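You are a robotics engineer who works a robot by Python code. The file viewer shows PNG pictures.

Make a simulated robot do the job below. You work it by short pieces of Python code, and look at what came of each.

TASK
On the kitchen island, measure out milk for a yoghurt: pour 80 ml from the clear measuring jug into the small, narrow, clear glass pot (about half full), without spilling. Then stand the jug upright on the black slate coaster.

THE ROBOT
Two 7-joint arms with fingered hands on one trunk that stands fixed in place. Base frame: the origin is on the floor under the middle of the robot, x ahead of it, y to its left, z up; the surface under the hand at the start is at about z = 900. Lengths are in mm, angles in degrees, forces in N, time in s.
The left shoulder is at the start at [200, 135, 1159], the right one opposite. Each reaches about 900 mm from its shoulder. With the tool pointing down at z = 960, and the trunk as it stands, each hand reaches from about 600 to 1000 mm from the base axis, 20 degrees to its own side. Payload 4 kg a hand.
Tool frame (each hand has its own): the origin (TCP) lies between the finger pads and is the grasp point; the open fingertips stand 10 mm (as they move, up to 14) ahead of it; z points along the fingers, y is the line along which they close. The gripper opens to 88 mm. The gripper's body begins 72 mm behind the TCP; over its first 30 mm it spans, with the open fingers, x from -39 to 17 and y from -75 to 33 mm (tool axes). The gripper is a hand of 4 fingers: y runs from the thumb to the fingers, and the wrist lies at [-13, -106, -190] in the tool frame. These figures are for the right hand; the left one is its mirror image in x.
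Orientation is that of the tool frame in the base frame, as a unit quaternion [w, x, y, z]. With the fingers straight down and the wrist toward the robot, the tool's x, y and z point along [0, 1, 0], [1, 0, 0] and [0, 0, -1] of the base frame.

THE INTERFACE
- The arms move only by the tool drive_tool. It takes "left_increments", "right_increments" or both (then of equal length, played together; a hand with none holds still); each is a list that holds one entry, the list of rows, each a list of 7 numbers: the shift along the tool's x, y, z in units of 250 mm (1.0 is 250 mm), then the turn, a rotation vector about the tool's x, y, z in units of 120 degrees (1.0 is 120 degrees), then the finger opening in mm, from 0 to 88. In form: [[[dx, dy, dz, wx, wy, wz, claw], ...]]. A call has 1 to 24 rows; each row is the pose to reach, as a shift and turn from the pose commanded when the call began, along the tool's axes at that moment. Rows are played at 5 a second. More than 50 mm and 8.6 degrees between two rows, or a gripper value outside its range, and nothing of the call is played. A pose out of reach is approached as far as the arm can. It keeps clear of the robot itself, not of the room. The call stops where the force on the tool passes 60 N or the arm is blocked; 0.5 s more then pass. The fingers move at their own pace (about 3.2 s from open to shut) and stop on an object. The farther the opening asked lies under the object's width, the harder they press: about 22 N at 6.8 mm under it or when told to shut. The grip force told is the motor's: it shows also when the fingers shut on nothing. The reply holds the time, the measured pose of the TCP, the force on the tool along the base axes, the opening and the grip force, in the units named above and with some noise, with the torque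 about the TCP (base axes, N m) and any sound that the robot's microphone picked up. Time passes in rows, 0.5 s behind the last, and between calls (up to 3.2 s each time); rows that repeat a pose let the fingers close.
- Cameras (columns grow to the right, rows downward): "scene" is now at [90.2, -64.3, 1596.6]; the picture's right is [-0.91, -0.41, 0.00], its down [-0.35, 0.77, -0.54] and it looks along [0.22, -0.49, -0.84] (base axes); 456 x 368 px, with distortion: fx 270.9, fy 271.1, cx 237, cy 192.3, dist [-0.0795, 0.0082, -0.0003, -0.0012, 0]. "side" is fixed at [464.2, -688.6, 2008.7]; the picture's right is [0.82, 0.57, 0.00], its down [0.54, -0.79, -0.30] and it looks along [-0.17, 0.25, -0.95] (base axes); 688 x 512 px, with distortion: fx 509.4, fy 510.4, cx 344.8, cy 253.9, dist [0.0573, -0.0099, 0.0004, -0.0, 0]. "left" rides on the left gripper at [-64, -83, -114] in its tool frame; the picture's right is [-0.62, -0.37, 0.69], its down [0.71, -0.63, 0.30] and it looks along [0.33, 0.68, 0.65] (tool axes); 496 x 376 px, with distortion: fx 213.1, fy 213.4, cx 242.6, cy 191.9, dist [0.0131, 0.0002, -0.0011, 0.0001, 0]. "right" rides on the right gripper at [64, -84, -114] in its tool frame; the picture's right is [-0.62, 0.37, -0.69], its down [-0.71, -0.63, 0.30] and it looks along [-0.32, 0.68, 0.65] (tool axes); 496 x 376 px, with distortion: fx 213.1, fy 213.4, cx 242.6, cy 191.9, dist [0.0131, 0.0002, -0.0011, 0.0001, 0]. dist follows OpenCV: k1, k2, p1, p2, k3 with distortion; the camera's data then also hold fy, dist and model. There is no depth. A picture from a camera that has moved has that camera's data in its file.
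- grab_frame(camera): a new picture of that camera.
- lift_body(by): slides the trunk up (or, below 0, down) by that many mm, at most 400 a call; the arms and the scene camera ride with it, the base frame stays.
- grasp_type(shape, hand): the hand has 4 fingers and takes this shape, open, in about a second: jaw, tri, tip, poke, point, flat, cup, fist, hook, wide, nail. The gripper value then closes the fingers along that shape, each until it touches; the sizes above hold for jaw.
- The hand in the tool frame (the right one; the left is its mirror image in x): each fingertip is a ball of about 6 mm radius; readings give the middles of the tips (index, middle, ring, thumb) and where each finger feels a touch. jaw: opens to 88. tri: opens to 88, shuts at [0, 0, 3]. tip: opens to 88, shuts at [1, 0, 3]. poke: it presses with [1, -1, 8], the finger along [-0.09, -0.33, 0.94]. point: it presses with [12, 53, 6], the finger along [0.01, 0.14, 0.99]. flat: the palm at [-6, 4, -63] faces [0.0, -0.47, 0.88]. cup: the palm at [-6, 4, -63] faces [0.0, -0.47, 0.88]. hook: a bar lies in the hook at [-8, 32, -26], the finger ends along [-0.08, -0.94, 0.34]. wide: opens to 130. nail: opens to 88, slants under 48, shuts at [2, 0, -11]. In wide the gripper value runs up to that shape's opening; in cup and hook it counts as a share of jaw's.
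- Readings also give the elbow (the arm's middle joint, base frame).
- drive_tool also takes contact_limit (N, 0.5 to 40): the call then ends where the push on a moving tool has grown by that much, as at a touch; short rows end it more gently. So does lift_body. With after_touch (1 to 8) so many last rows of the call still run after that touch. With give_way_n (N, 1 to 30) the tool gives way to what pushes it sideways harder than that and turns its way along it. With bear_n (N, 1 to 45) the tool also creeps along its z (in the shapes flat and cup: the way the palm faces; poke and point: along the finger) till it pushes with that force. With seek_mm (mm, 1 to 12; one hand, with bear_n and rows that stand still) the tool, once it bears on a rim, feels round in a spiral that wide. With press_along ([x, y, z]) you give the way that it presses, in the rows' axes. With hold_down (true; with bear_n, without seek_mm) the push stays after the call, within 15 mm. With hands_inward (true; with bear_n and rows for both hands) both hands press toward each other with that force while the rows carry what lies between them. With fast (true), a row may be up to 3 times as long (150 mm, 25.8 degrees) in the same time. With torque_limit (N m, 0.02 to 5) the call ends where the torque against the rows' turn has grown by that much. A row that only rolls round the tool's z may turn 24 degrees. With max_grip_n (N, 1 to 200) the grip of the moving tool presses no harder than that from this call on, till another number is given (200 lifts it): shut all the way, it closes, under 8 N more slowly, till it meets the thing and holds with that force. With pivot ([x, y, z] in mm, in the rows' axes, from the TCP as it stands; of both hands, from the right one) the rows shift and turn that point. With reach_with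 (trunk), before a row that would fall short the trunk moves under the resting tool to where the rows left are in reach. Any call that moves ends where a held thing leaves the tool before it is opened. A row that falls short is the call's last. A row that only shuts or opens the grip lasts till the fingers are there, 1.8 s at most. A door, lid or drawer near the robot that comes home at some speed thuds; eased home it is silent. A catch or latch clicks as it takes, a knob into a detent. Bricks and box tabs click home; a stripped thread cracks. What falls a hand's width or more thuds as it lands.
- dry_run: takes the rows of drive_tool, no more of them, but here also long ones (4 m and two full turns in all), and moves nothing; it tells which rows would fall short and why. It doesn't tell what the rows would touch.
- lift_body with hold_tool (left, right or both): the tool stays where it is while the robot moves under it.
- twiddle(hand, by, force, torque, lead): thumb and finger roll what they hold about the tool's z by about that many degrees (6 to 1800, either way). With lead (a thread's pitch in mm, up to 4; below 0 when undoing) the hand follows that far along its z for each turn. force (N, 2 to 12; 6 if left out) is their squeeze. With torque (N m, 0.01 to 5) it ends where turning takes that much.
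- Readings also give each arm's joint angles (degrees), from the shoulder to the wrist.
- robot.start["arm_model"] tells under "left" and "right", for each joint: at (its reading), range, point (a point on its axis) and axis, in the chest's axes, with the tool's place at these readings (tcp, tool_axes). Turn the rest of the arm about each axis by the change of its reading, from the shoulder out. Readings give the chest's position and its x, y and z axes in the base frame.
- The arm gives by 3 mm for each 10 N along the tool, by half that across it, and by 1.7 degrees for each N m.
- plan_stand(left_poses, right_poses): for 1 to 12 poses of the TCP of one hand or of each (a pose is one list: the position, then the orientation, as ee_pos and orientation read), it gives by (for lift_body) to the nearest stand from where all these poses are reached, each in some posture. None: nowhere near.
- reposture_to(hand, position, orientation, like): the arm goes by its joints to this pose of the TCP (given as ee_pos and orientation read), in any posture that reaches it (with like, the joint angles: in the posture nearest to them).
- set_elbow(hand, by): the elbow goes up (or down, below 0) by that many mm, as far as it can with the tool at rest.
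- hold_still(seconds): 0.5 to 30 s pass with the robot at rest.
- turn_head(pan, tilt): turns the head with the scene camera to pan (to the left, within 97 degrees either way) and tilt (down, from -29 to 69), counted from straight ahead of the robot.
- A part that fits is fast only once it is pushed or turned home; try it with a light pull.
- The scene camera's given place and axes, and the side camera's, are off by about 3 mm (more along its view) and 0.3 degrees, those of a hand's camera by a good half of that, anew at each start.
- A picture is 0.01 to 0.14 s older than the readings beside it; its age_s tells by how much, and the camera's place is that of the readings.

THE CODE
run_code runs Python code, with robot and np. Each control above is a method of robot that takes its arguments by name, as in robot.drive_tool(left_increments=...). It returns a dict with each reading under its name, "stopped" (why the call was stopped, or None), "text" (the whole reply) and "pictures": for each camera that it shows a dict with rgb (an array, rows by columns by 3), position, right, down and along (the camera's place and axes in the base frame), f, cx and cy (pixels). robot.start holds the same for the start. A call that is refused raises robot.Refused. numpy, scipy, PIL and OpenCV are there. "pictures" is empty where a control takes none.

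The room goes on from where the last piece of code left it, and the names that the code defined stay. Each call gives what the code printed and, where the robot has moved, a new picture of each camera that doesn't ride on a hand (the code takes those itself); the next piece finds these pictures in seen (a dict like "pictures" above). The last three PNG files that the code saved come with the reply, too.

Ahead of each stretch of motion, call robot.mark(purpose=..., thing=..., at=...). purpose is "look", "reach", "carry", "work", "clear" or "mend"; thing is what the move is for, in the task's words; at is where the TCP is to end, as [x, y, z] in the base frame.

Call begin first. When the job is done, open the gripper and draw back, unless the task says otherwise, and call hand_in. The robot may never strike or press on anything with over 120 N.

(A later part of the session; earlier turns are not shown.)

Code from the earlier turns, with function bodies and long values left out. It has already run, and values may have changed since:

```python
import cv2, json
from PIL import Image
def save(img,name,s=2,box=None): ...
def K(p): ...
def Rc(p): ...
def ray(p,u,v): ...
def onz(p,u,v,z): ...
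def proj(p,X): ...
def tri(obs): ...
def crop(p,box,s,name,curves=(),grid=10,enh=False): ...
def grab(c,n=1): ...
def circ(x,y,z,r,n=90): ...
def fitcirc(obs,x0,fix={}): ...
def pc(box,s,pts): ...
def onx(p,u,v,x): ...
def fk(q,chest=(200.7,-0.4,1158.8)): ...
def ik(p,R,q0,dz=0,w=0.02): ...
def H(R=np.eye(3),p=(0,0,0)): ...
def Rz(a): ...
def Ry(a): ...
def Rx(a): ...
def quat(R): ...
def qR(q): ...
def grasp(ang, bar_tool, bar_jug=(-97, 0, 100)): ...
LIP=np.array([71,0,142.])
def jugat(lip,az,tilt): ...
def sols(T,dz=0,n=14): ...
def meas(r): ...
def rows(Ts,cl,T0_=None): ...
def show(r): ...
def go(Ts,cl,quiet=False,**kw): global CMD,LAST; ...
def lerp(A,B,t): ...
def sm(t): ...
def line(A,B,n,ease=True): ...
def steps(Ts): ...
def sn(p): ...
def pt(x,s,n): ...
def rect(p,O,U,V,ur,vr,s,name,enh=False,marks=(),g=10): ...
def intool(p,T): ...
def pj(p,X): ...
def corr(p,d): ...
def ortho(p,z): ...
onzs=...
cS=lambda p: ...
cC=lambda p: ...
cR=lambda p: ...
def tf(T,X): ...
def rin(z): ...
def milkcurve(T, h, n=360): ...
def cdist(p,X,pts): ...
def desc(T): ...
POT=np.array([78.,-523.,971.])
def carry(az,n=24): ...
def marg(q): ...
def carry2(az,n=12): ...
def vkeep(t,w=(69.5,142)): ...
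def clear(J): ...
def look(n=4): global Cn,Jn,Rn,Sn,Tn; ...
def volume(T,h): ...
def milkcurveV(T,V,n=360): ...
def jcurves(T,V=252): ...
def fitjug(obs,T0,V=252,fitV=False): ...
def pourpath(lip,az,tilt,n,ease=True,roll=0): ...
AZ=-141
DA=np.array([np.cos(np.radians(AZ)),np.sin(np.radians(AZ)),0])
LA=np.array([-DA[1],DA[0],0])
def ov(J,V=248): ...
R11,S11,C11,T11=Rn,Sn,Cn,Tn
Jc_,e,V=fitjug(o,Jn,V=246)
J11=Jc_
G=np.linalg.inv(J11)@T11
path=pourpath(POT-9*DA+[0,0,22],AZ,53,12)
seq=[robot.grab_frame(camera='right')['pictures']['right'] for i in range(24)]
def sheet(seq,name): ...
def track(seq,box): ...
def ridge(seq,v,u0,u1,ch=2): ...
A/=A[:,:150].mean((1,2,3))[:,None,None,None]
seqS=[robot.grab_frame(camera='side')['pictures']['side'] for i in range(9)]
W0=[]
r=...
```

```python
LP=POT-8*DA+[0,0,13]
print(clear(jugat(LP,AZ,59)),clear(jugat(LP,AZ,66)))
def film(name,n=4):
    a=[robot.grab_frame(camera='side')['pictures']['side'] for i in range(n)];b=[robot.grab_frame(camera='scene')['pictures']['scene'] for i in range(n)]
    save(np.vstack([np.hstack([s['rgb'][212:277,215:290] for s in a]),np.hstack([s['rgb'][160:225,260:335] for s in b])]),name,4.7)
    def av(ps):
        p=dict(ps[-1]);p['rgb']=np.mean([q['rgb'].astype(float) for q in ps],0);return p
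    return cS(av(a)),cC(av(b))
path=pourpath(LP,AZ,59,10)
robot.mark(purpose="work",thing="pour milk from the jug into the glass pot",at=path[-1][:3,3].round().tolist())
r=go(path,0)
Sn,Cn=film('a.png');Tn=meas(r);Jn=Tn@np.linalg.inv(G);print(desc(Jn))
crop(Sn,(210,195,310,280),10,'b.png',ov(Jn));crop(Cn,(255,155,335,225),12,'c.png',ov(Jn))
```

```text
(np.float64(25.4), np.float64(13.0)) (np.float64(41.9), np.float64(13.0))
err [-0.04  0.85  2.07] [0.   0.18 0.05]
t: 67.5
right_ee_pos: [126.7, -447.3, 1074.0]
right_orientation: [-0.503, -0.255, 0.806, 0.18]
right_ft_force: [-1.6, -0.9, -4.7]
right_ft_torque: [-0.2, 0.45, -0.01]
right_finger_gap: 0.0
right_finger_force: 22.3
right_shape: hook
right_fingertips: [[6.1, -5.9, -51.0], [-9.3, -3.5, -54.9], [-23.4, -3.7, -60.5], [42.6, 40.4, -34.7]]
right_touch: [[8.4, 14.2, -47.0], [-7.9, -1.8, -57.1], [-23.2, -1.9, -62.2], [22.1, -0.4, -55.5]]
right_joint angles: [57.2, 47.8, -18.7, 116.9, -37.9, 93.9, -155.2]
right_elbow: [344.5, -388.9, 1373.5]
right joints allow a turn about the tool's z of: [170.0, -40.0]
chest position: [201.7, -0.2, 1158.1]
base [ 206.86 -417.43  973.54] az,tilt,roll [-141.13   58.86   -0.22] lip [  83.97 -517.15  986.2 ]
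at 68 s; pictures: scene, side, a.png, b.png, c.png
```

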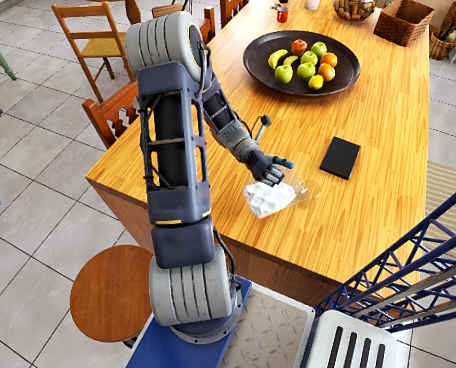

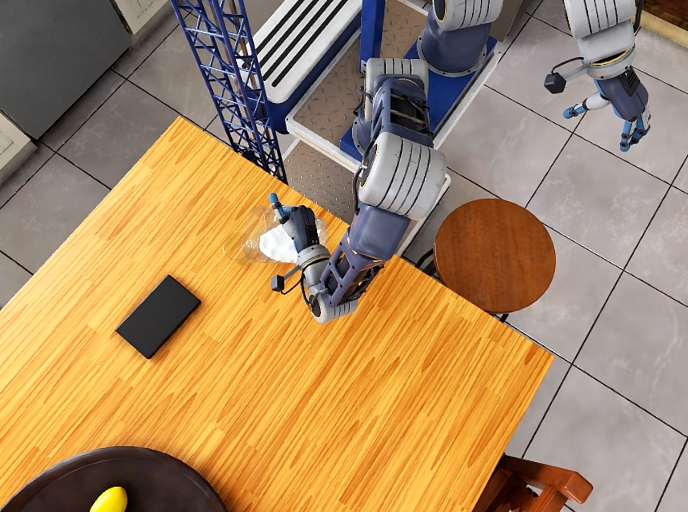

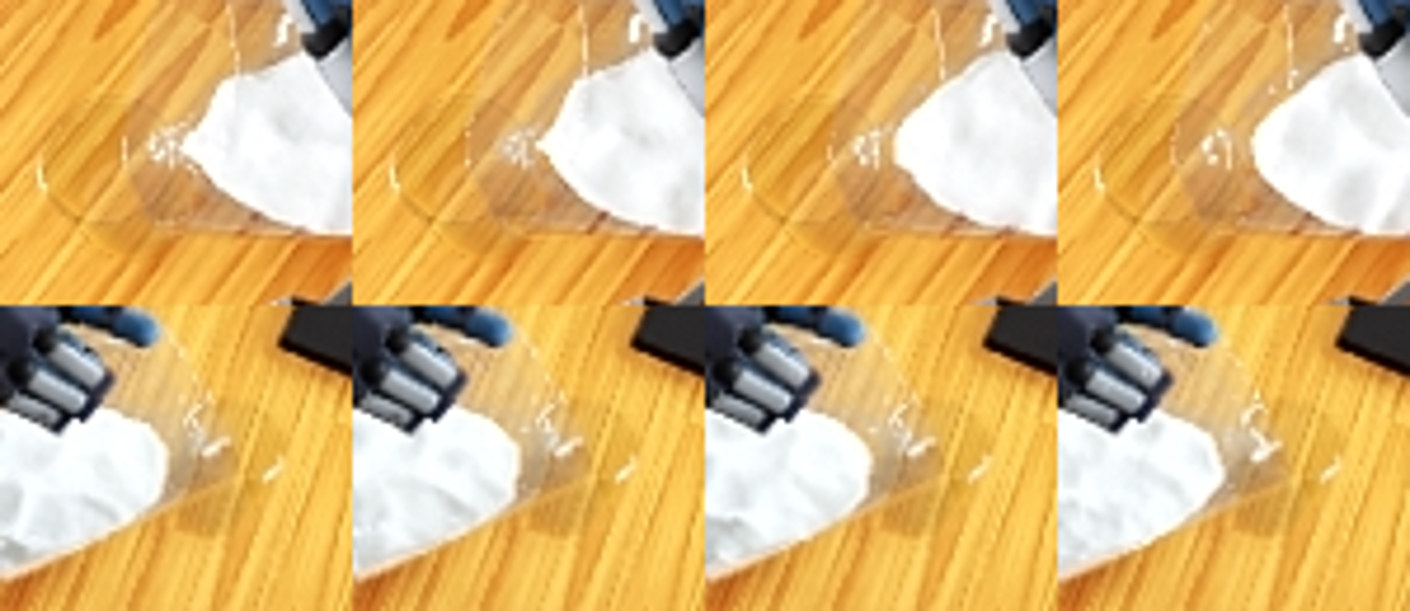

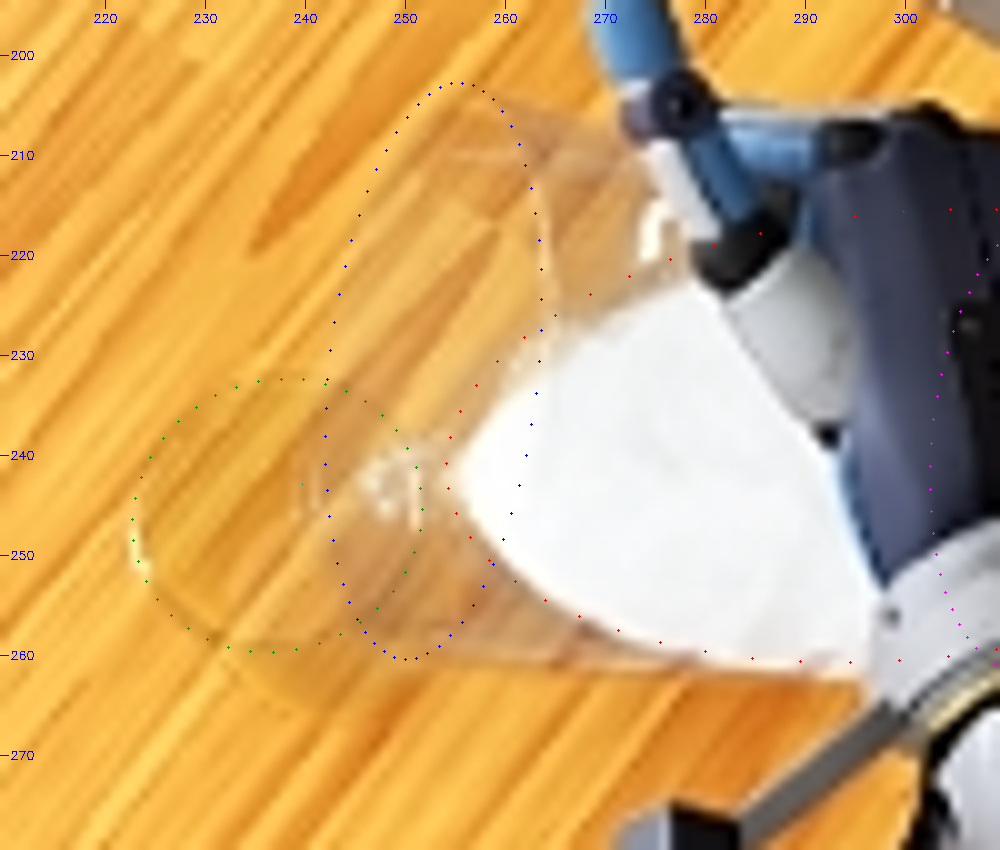

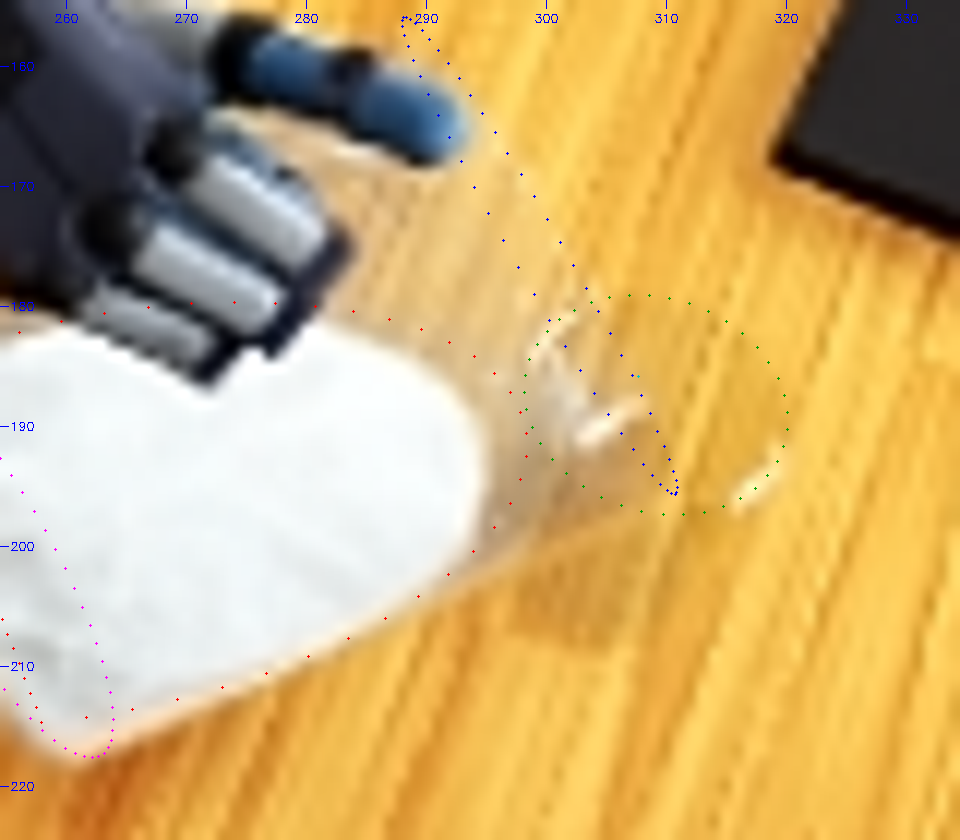

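```python
LP=POT-8*DA+[0,0,9]
r=go(pourpath(LP,AZ,62,7),0,quiet=True);print(r['right_ft_force'],r['right_ft_torque'],r['right_fingertips'])
Sn,Cn=film('a.png');Tn=meas(r);Jn=Tn@np.linalg.inv(G);print(desc(Jn))
crop(Sn,(210,195,310,280),10,'b.png',ov(Jn));save(robot.grab_frame(camera='right')['pictures']['right']['rgb'][150:],'c.png',2.5)
```

```text
err [-1.28  1.01  1.46] [-0.11  0.21  0.14]
[0.6, 0.0, -1.7] [-0.07, 0.15, -0.01] [[5.0, -4.9, -52.1], [-9.1, -3.5, -56.0], [-23.4, -3.7, -60.5], [42.6, 40.4, -34.7]]
base [ 205.84 -417.05  977.11] az,tilt,roll [-140.94   61.76   -0.1 ] lip [  82.77 -517.23  981.74]
at 74 s; pictures: scene, side, a.png, b.png, c.png
```

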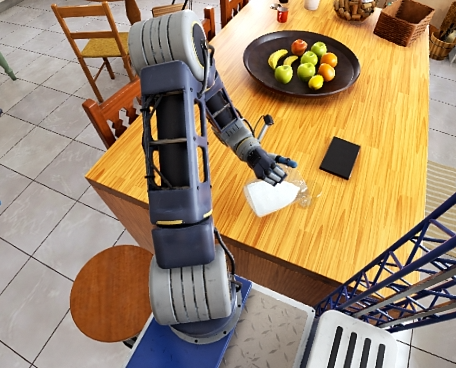

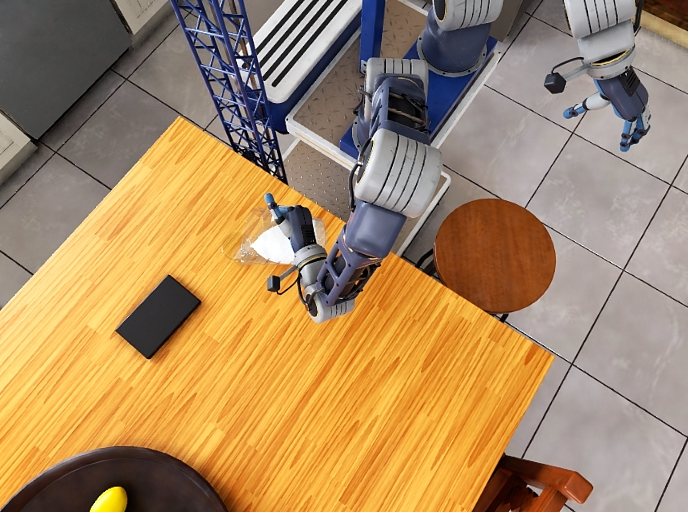

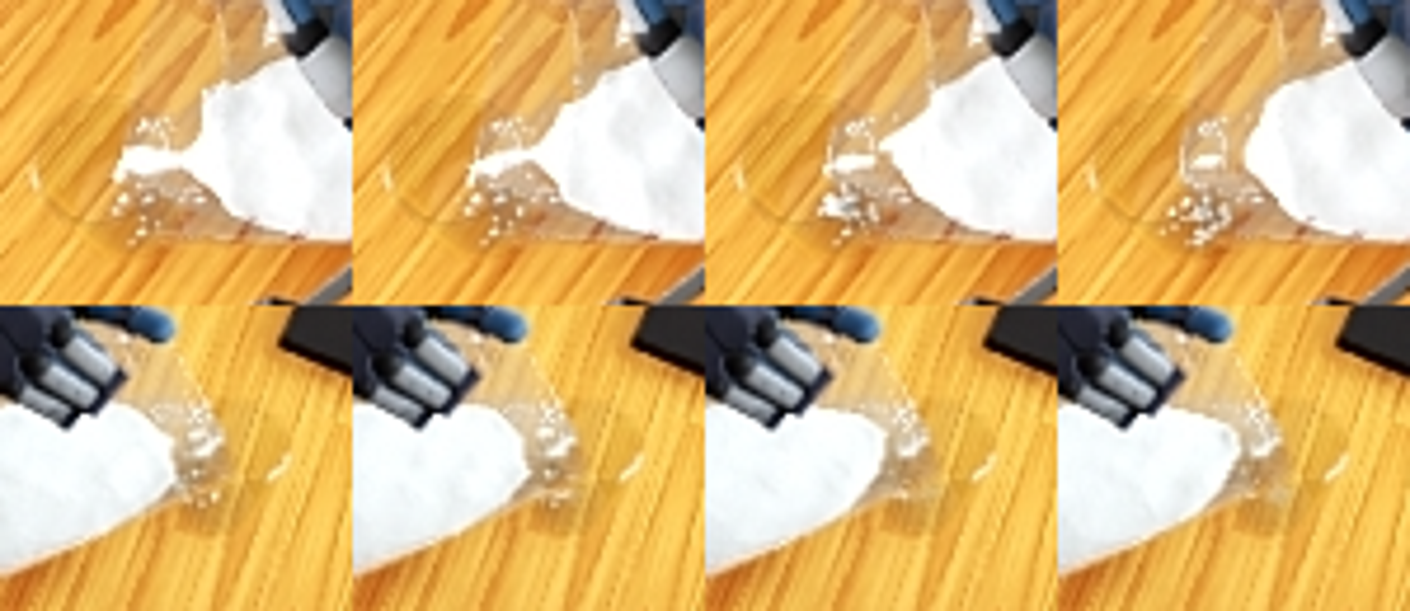

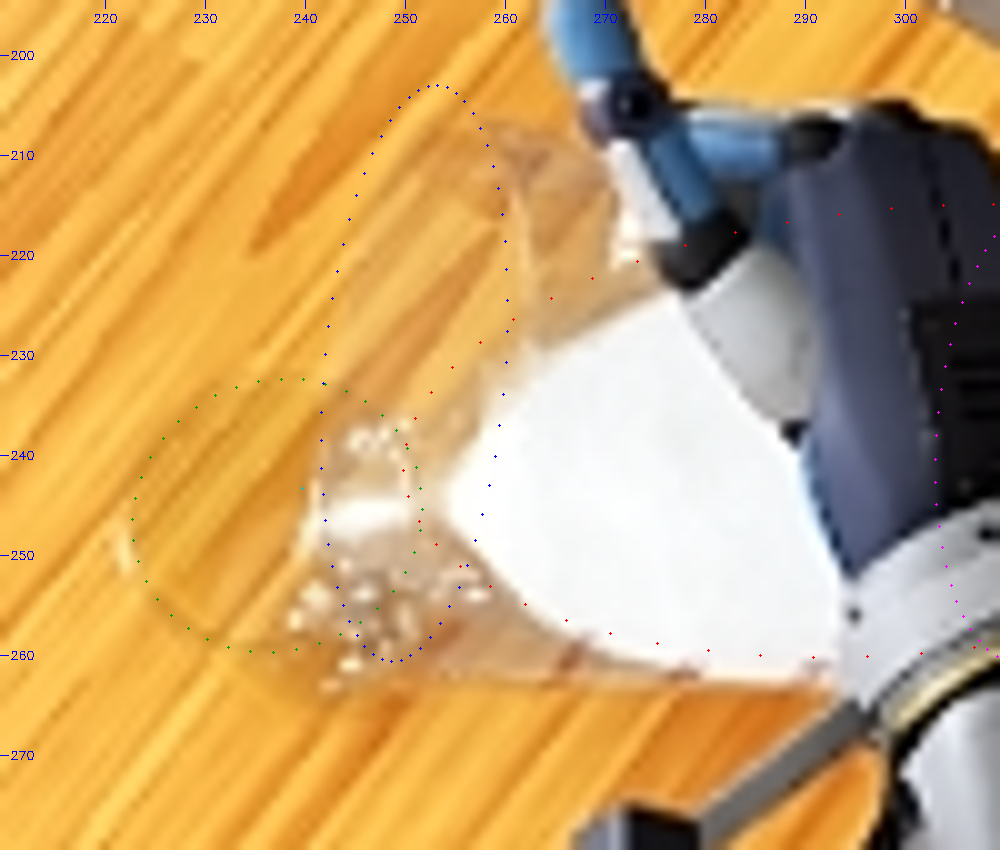

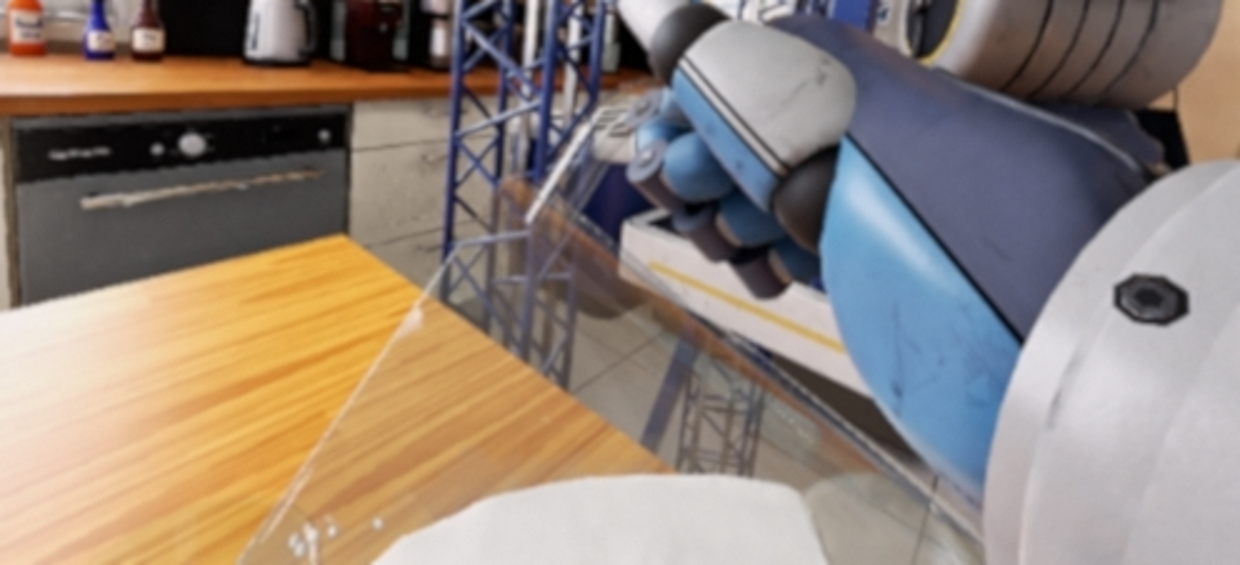

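```python
Sb,Cb=film('a.png')
LP=POT-5*DA-2*LA+[0,0,14]
r=go(pourpath(LP,AZ,62,3),0,quiet=True);print(r['right_ft_force'],r['right_ft_torque'],r['right_fingertips'],r['text'][-200:])
Sn,Cn=film('b.png');Tn=meas(r);Jn=Tn@np.linalg.inv(G);print(desc(Jn))
def two(Sn,Cn,cv,name):
    crop(Sn,(212,220,272,275),12,'t1.png',cv);crop(Cn,(280,165,335,220),12,'t2.png',cv)
    Image.fromarray(np.hstack([np.array(Image.open('t1.png')),np.array(Image.open('t2.png'))])).save(name)
    import os;os.remove('t1.png');os.remove('t2.png')
two(Sn,Cn,[circ(*POT,30.7,30),tf(Jn,LIP)],'c.png')
```

```text
err [-0.79  0.95  0.46] [-0.14  0.14  0.03]
[1.1, 0.9, -3.9] [0.06, 0.15, 0.01] [[5.0, -4.9, -52.1], [-9.1, -3.5, -56.0], [-23.4, -3.7, -60.5], [42.6, 40.4, -34.7]] , -40.0]
trunk travel left (down, up): [-614.0, 156.0]
chest position: [201.7, -0.2, 1158.1]
chest axes: [[1.0, 0.0, -0.0011], [0.0, 1.0, 0.0006], [0.0011, -0.0006, 1.0]]
head pan, tilt: [-65.8, 57.1]
base [ 202.93 -417.66  981.2 ] az,tilt,roll [-140.94   61.8     0.04] lip [  79.65 -517.59  985.72]
at 79 s; pictures: scene, side, a.png, b.png, c.png
```

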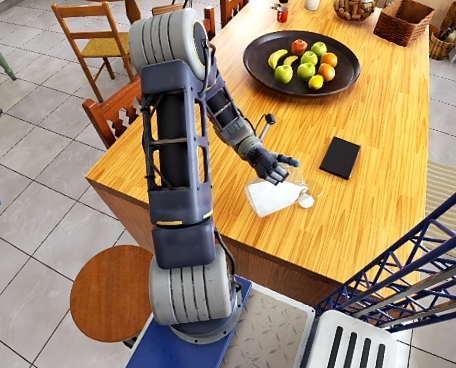

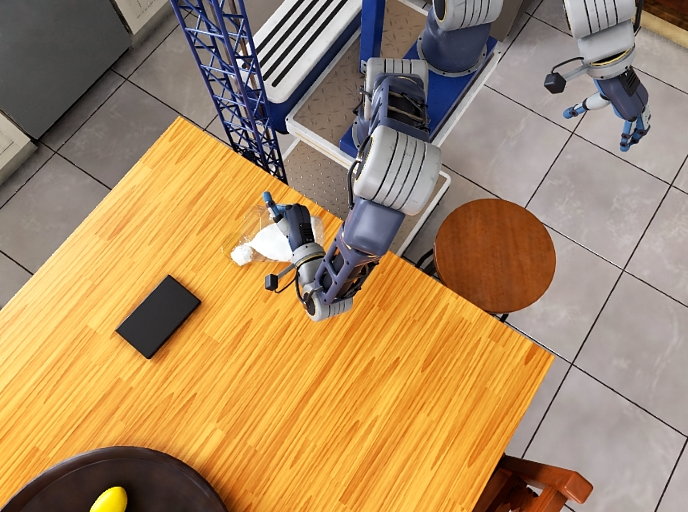

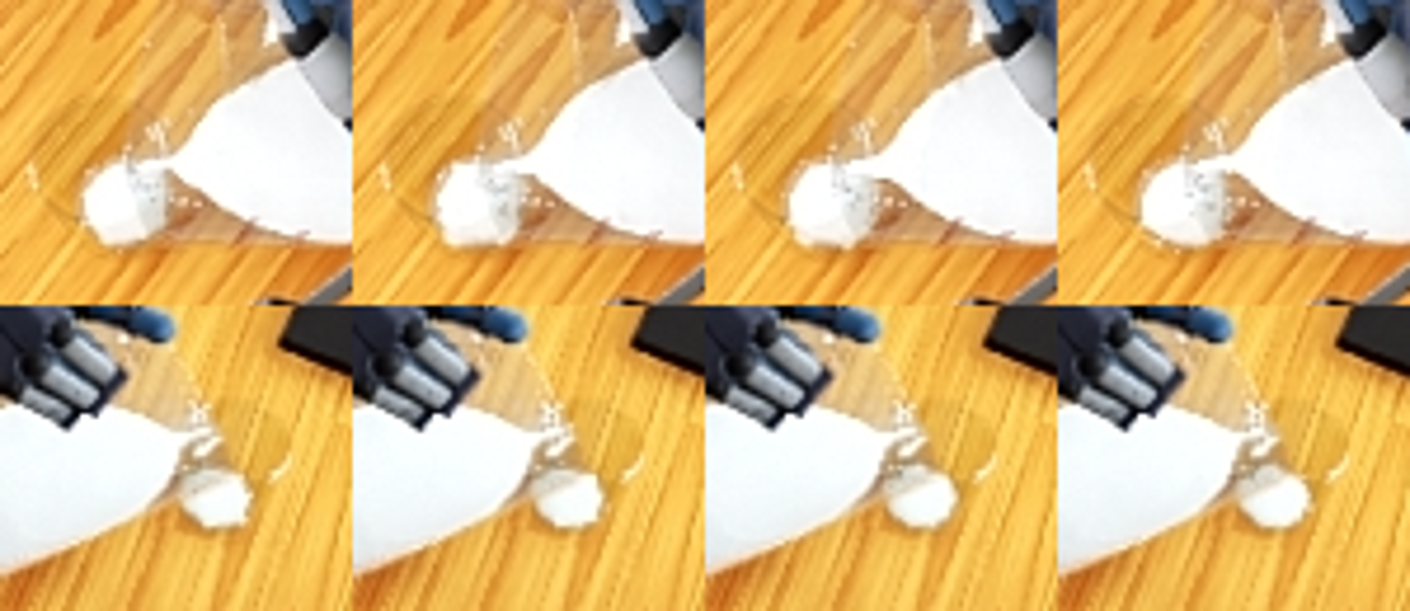

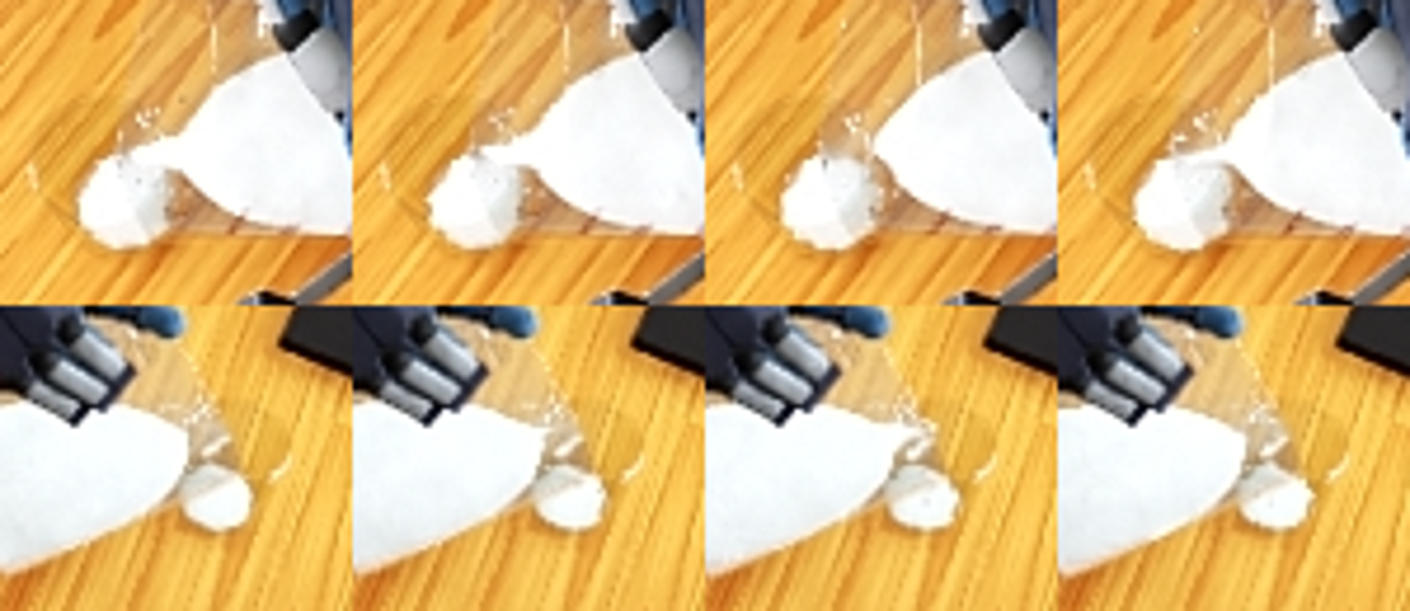

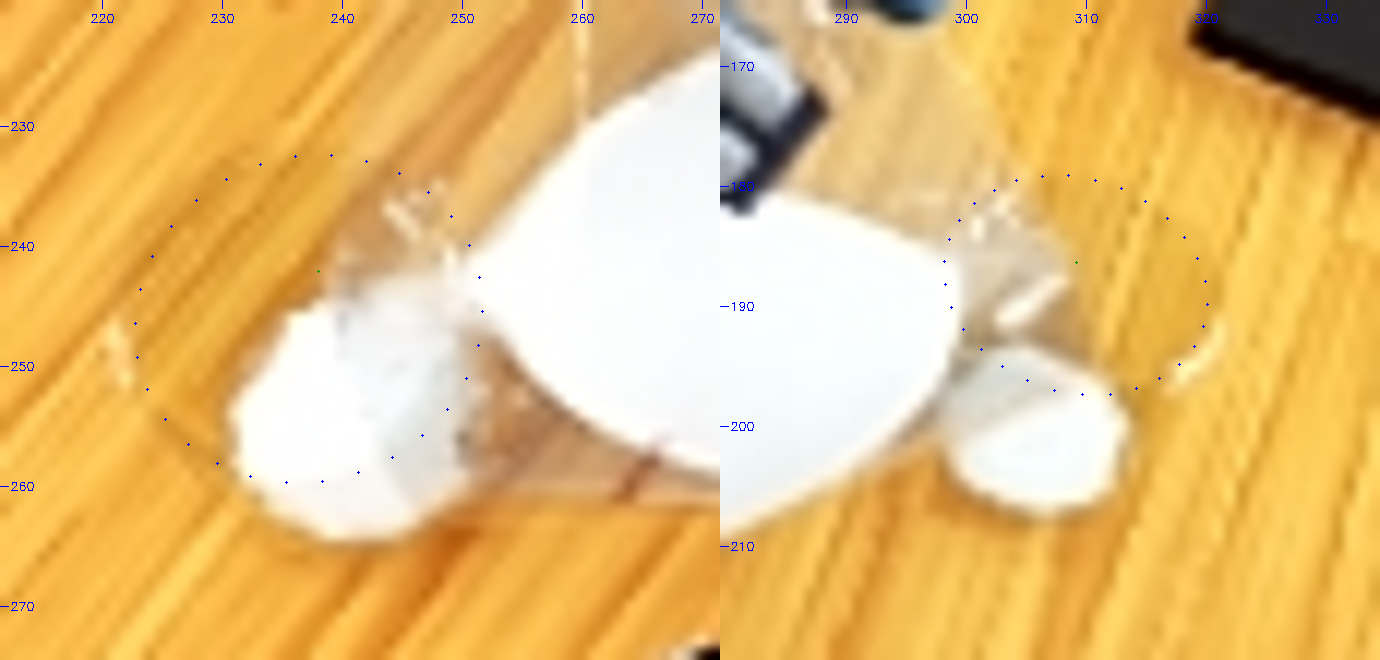

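```python
POT0=POT.copy()
POT=POT0+onz(Sn,221.4,249,971)-onz(Sn,223.4,249.2,971);print(POT)
LP=POT-7*DA-2*LA+[0,0,15]
r=go(pourpath(LP,AZ,64.3,8),0,quiet=True);print(r['right_ft_force'],r['right_ft_torque'],r['right_fingertips'])
Sn,Cn=film('a.png');Tn=meas(r);Jn=Tn@np.linalg.inv(G);print(desc(Jn))
r=LAST=robot.hold_still(seconds=3);print(r['right_mean force'],r['right_ft_torque'])
Sn,Cn=film('b.png');Tn=meas(r);Jn=Tn@np.linalg.inv(G);print(desc(Jn))
two(Sn,Cn,[circ(*POT,30.7,30),tf(Jn,LIP)],'c.png')
```

```text
[  74.22 -525.01  971.  ]
err [-0.45  1.65  1.43] [-0.01  0.31  0.13]
[1.7, 1.1, -4.0] [0.15, -0.04, 0.04] [[5.0, -4.9, -52.1], [-9.1, -3.5, -56.0], [-23.4, -3.7, -60.5], [42.6, 40.4, -34.7]]
base [ 200.74 -417.31  989.36] az,tilt,roll [-141.25   64.06   -0.42] lip [  77.6  -517.5   987.64]
[0.06, 0.06, -3.82] [0.03, 0.14, 0.01]
base [ 201.54 -417.41  989.76] az,tilt,roll [-141.25   64.06   -0.42] lip [  78.4  -517.6   988.04]
at 87 s; pictures: scene, side, a.png, b.png, c.png
```

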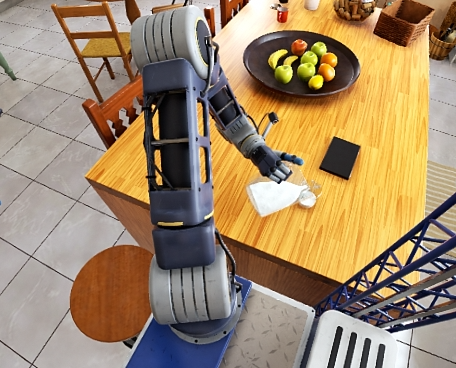

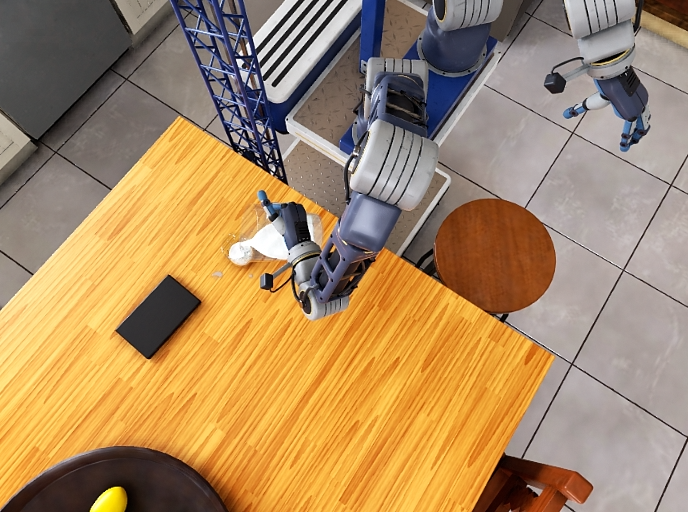

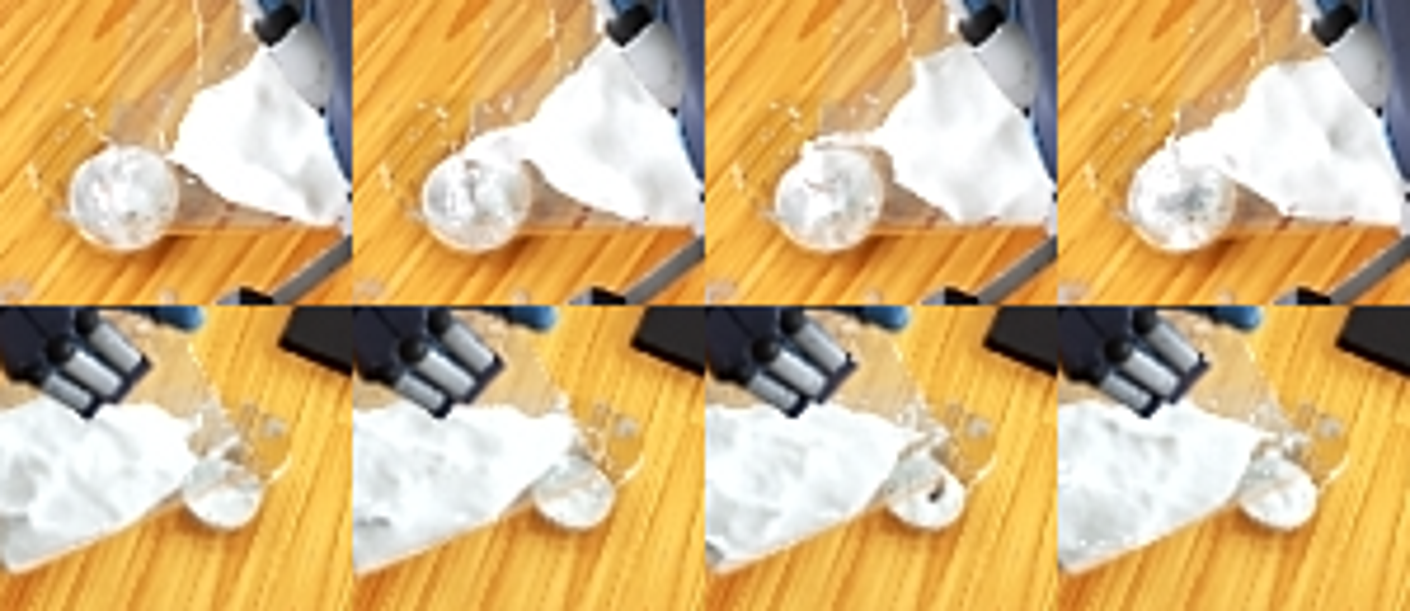

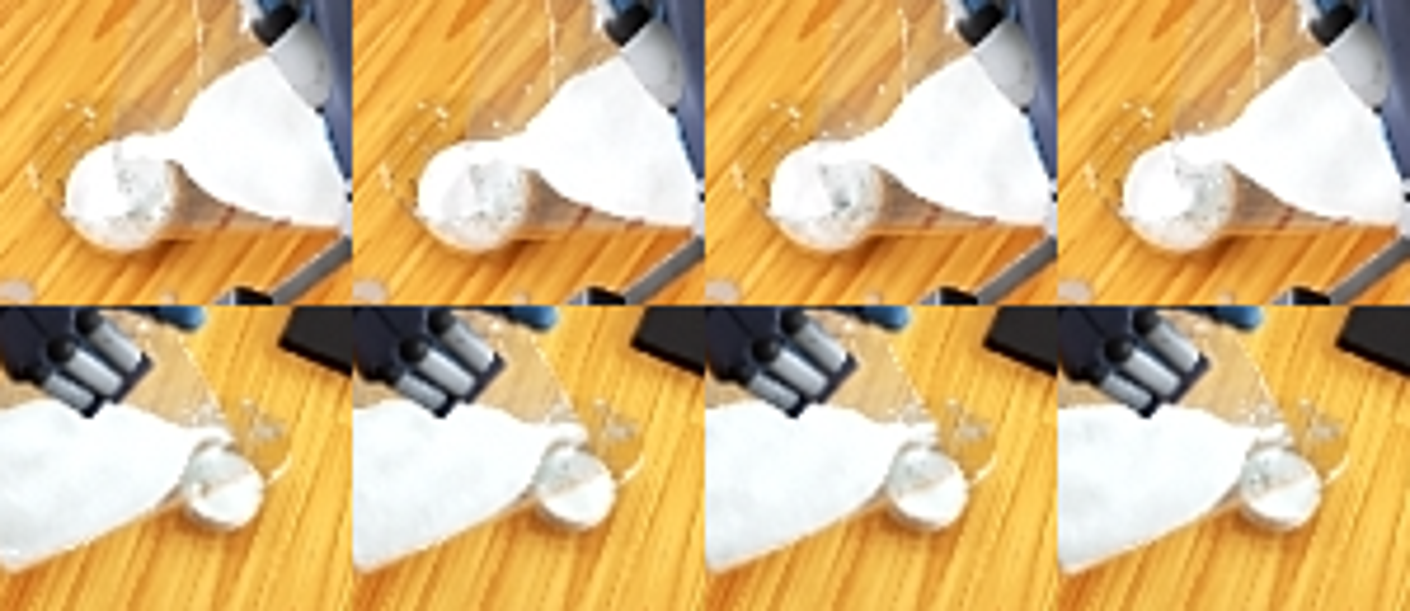

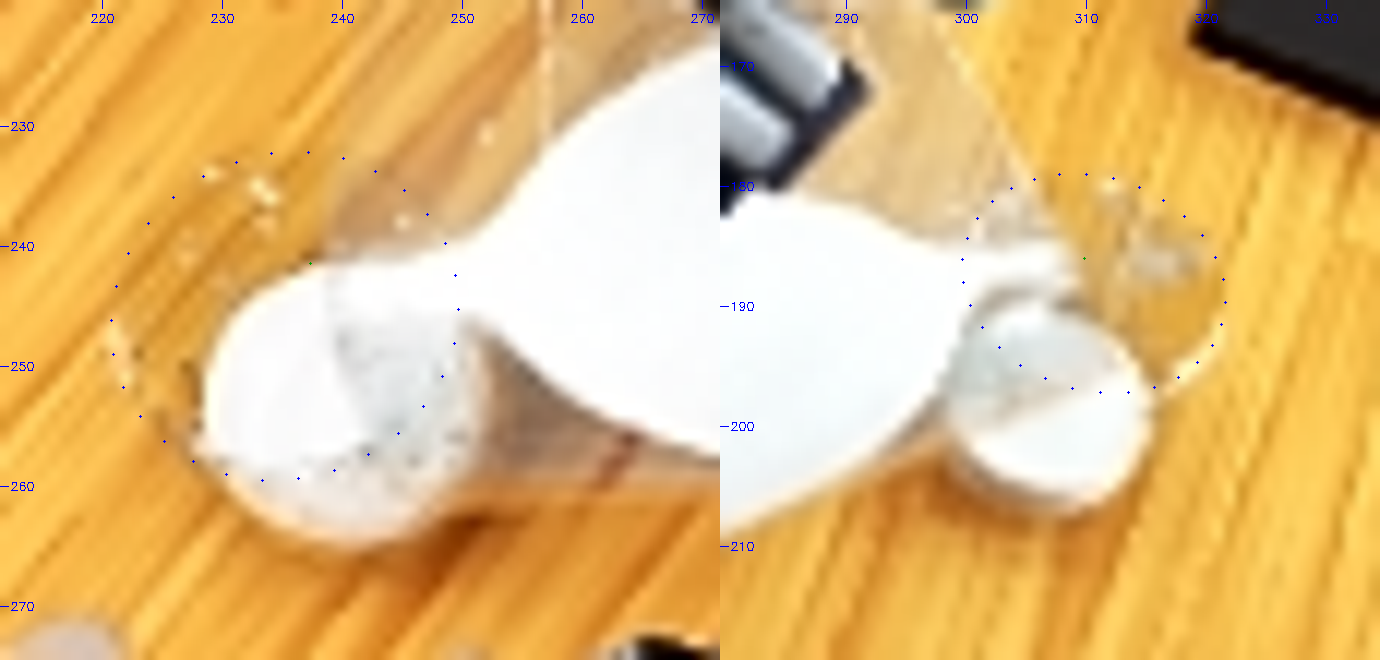

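```python
def edgepts(p,c,angs,r0,r1,thr=None):
    B=np.asarray(p['rgb']).astype(np.float32)[...,2];out=[]
    for a in np.radians(angs):
        rr=np.arange(r0,r1,.1);u=(c[0]+rr*np.cos(a)).astype(np.float32);v=(c[1]+rr*np.sin(a)).astype(np.float32)
        g=cv2.remap(B,u[None],v[None],cv2.INTER_CUBIC)[0];d=np.convolve(np.gradient(g),np.ones(9)/9,'same');i=d.argmin();out.append((u[i],v[i]))
    return out
ZB=908.
def rpot(z): return 22.6+(z-ZB)*(28.8-22.6)/(971-ZB)
def vpot(z): a,b=rpot(ZB),rpot(z);return np.pi*(z-ZB)/3*(a*a+a*b+b*b)/1000
def level(Sn,Cn,z0=930):
    cs=pj(Sn,np.array([[*POT[:2],z0]]))[0];cc_=pj(Cn,np.array([[*POT[:2],z0]]))[0]
    es=edgepts(Sn,cs,range(180,251,10),8,16);ec=edgepts(Cn,cc_,range(-60,1,10),4,12)
    out=[]
    for p,e in ((Sn,es),(Cn,ec)):
        zs=np.arange(908,971,.25);c=[np.mean(np.abs(np.hypot(*(onzs(p,e,z)[:,:2]-POT[:2]).T)-rpot(z))) for z in zs];z=zs[np.argmin(c)];out.append((z,round(vpot(z),1),round(min(c),2)))
    return out
print('before',level(Sn,Cn));print('spot',onz(Sn,217,274,903))
r=LAST=robot.hold_still(seconds=2);print(r['right_mean force'],r['right_ft_torque'])
Sn,Cn=film('b.png');print(level(Sn,Cn));z=np.mean([l[0] for l in level(Sn,Cn)])
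two(Sn,Cn,[circ(*POT,30.7,30),circ(*POT[:2],z,rpot(z),30),circ(*POT[:2],ZB,rpot(ZB),30)],'c.png')
crop(Sn,(180,215,290,300),9,'a.png')
```

```text
before [(np.float64(925.75), np.float64(30.7), np.float64(0.23)), (np.float64(922.5), np.float64(24.8), np.float64(0.3))]
spot [  55.8  -589.92  903.  ]
[-0.22, 0.05, -3.79] [-0.01, 0.15, -0.06]
[(np.float64(927.75), np.float64(34.5), np.float64(0.28)), (np.float64(926.0), np.float64(31.2), np.float64(0.57))]
at 93 s; pictures: scene, side, b.png, c.png, a.png
```

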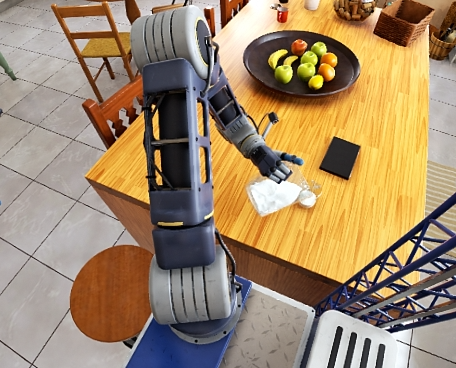

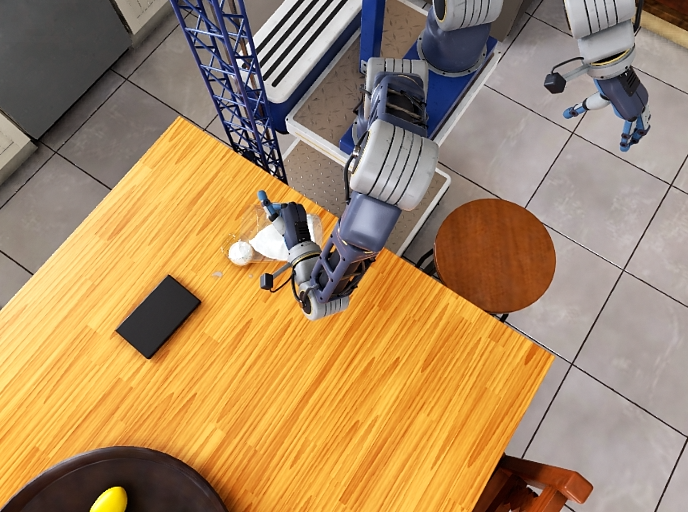

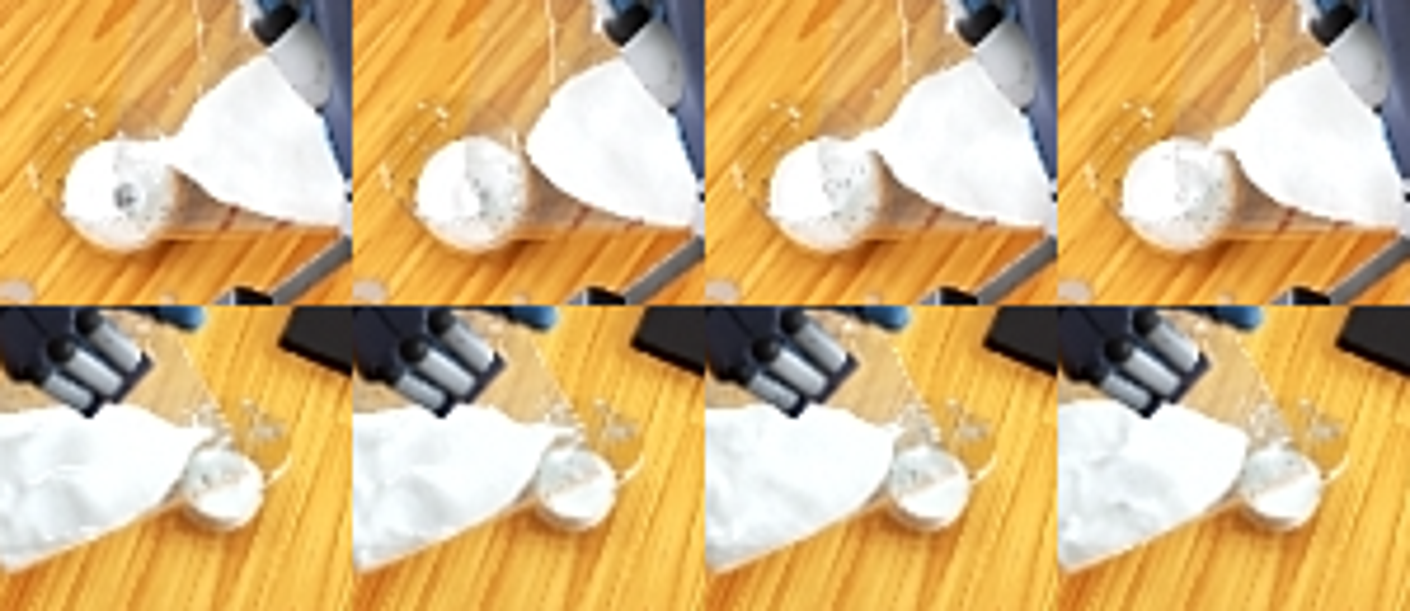

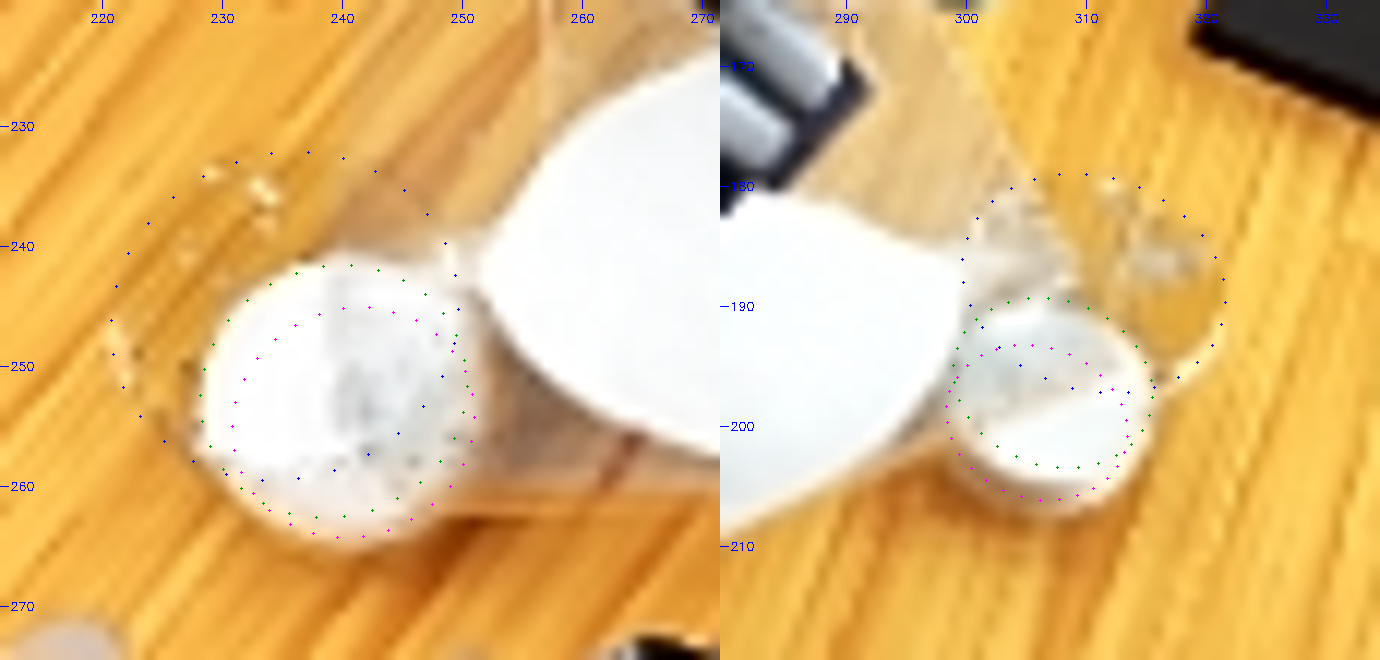

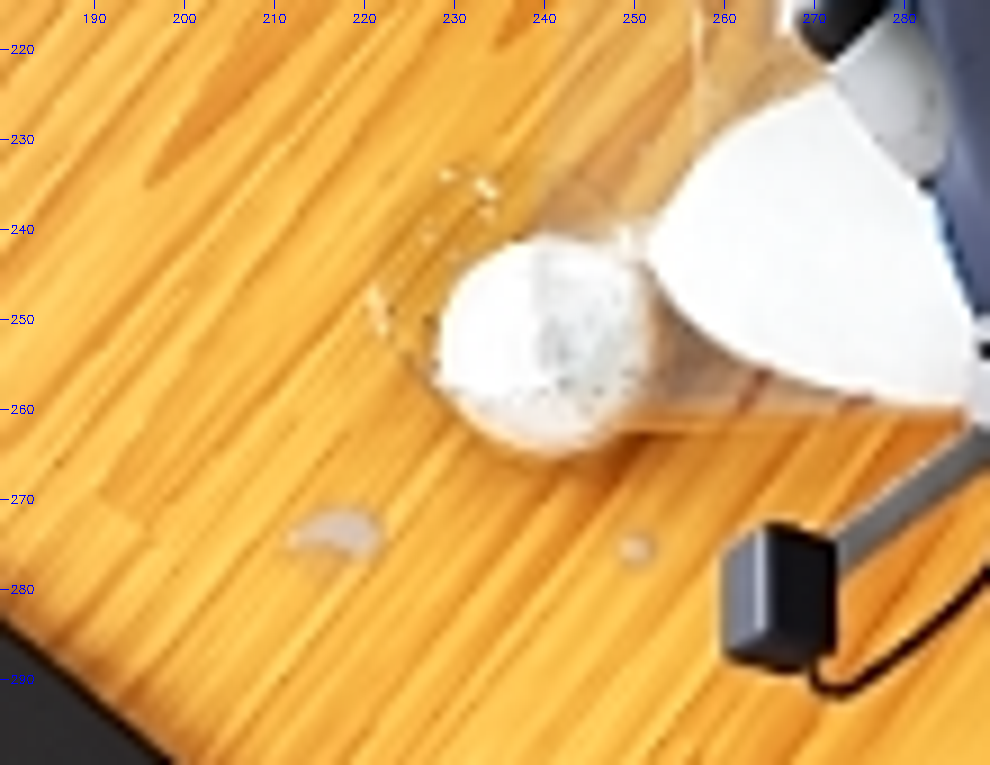

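```python
LP=POT-11*DA-1*LA+[0,0,12]
r=go(pourpath(LP,AZ,66.6,18,ease=False),0,quiet=True);print(r['right_ft_force'],r['right_ft_torque'],r['right_fingertips'])
Sn,Cn=film('a.png',3);print(level(Sn,Cn,935));Tn=meas(r);Jn=Tn@np.linalg.inv(G);print(desc(Jn))
r=LAST=robot.hold_still(seconds=3);print(r['right_mean force'],r['right_ft_torque'])
Sn,Cn=film('b.png',3);L=level(Sn,Cn,938);print(L);z=np.mean([l[0] for l in L])
two(Sn,Cn,[circ(*POT,30.7,30),circ(*POT[:2],z,rpot(z),30),circ(*POT[:2],ZB,rpot(ZB),30)],'c.png')
```

```text
err [-0.59  2.34  1.26] [-0.02  0.31  0.15]
[0.1, 0.2, -4.1] [-0.02, 0.19, 0.01] [[5.0, -4.9, -52.1], [-9.1, -3.5, -56.0], [-23.4, -3.7, -60.5], [42.6, 40.4, -34.7]]
[(np.float64(933.25), np.float64(45.1), np.float64(0.18)), (np.float64(931.75), np.float64(42.2), np.float64(0.43))]
base [ 204.15 -415.02  992.52] az,tilt,roll [-141.26   66.34   -0.45] lip [  81.17 -515.1   984.47]
[-0.13, 0.11, -3.6] [0.03, 0.14, -0.02]
[(np.float64(938.75), np.float64(56.2), np.float64(0.25)), (np.float64(935.25), np.float64(49.1), np.float64(0.29))]
at 104 s; pictures: scene, side, a.png, b.png, c.png
```

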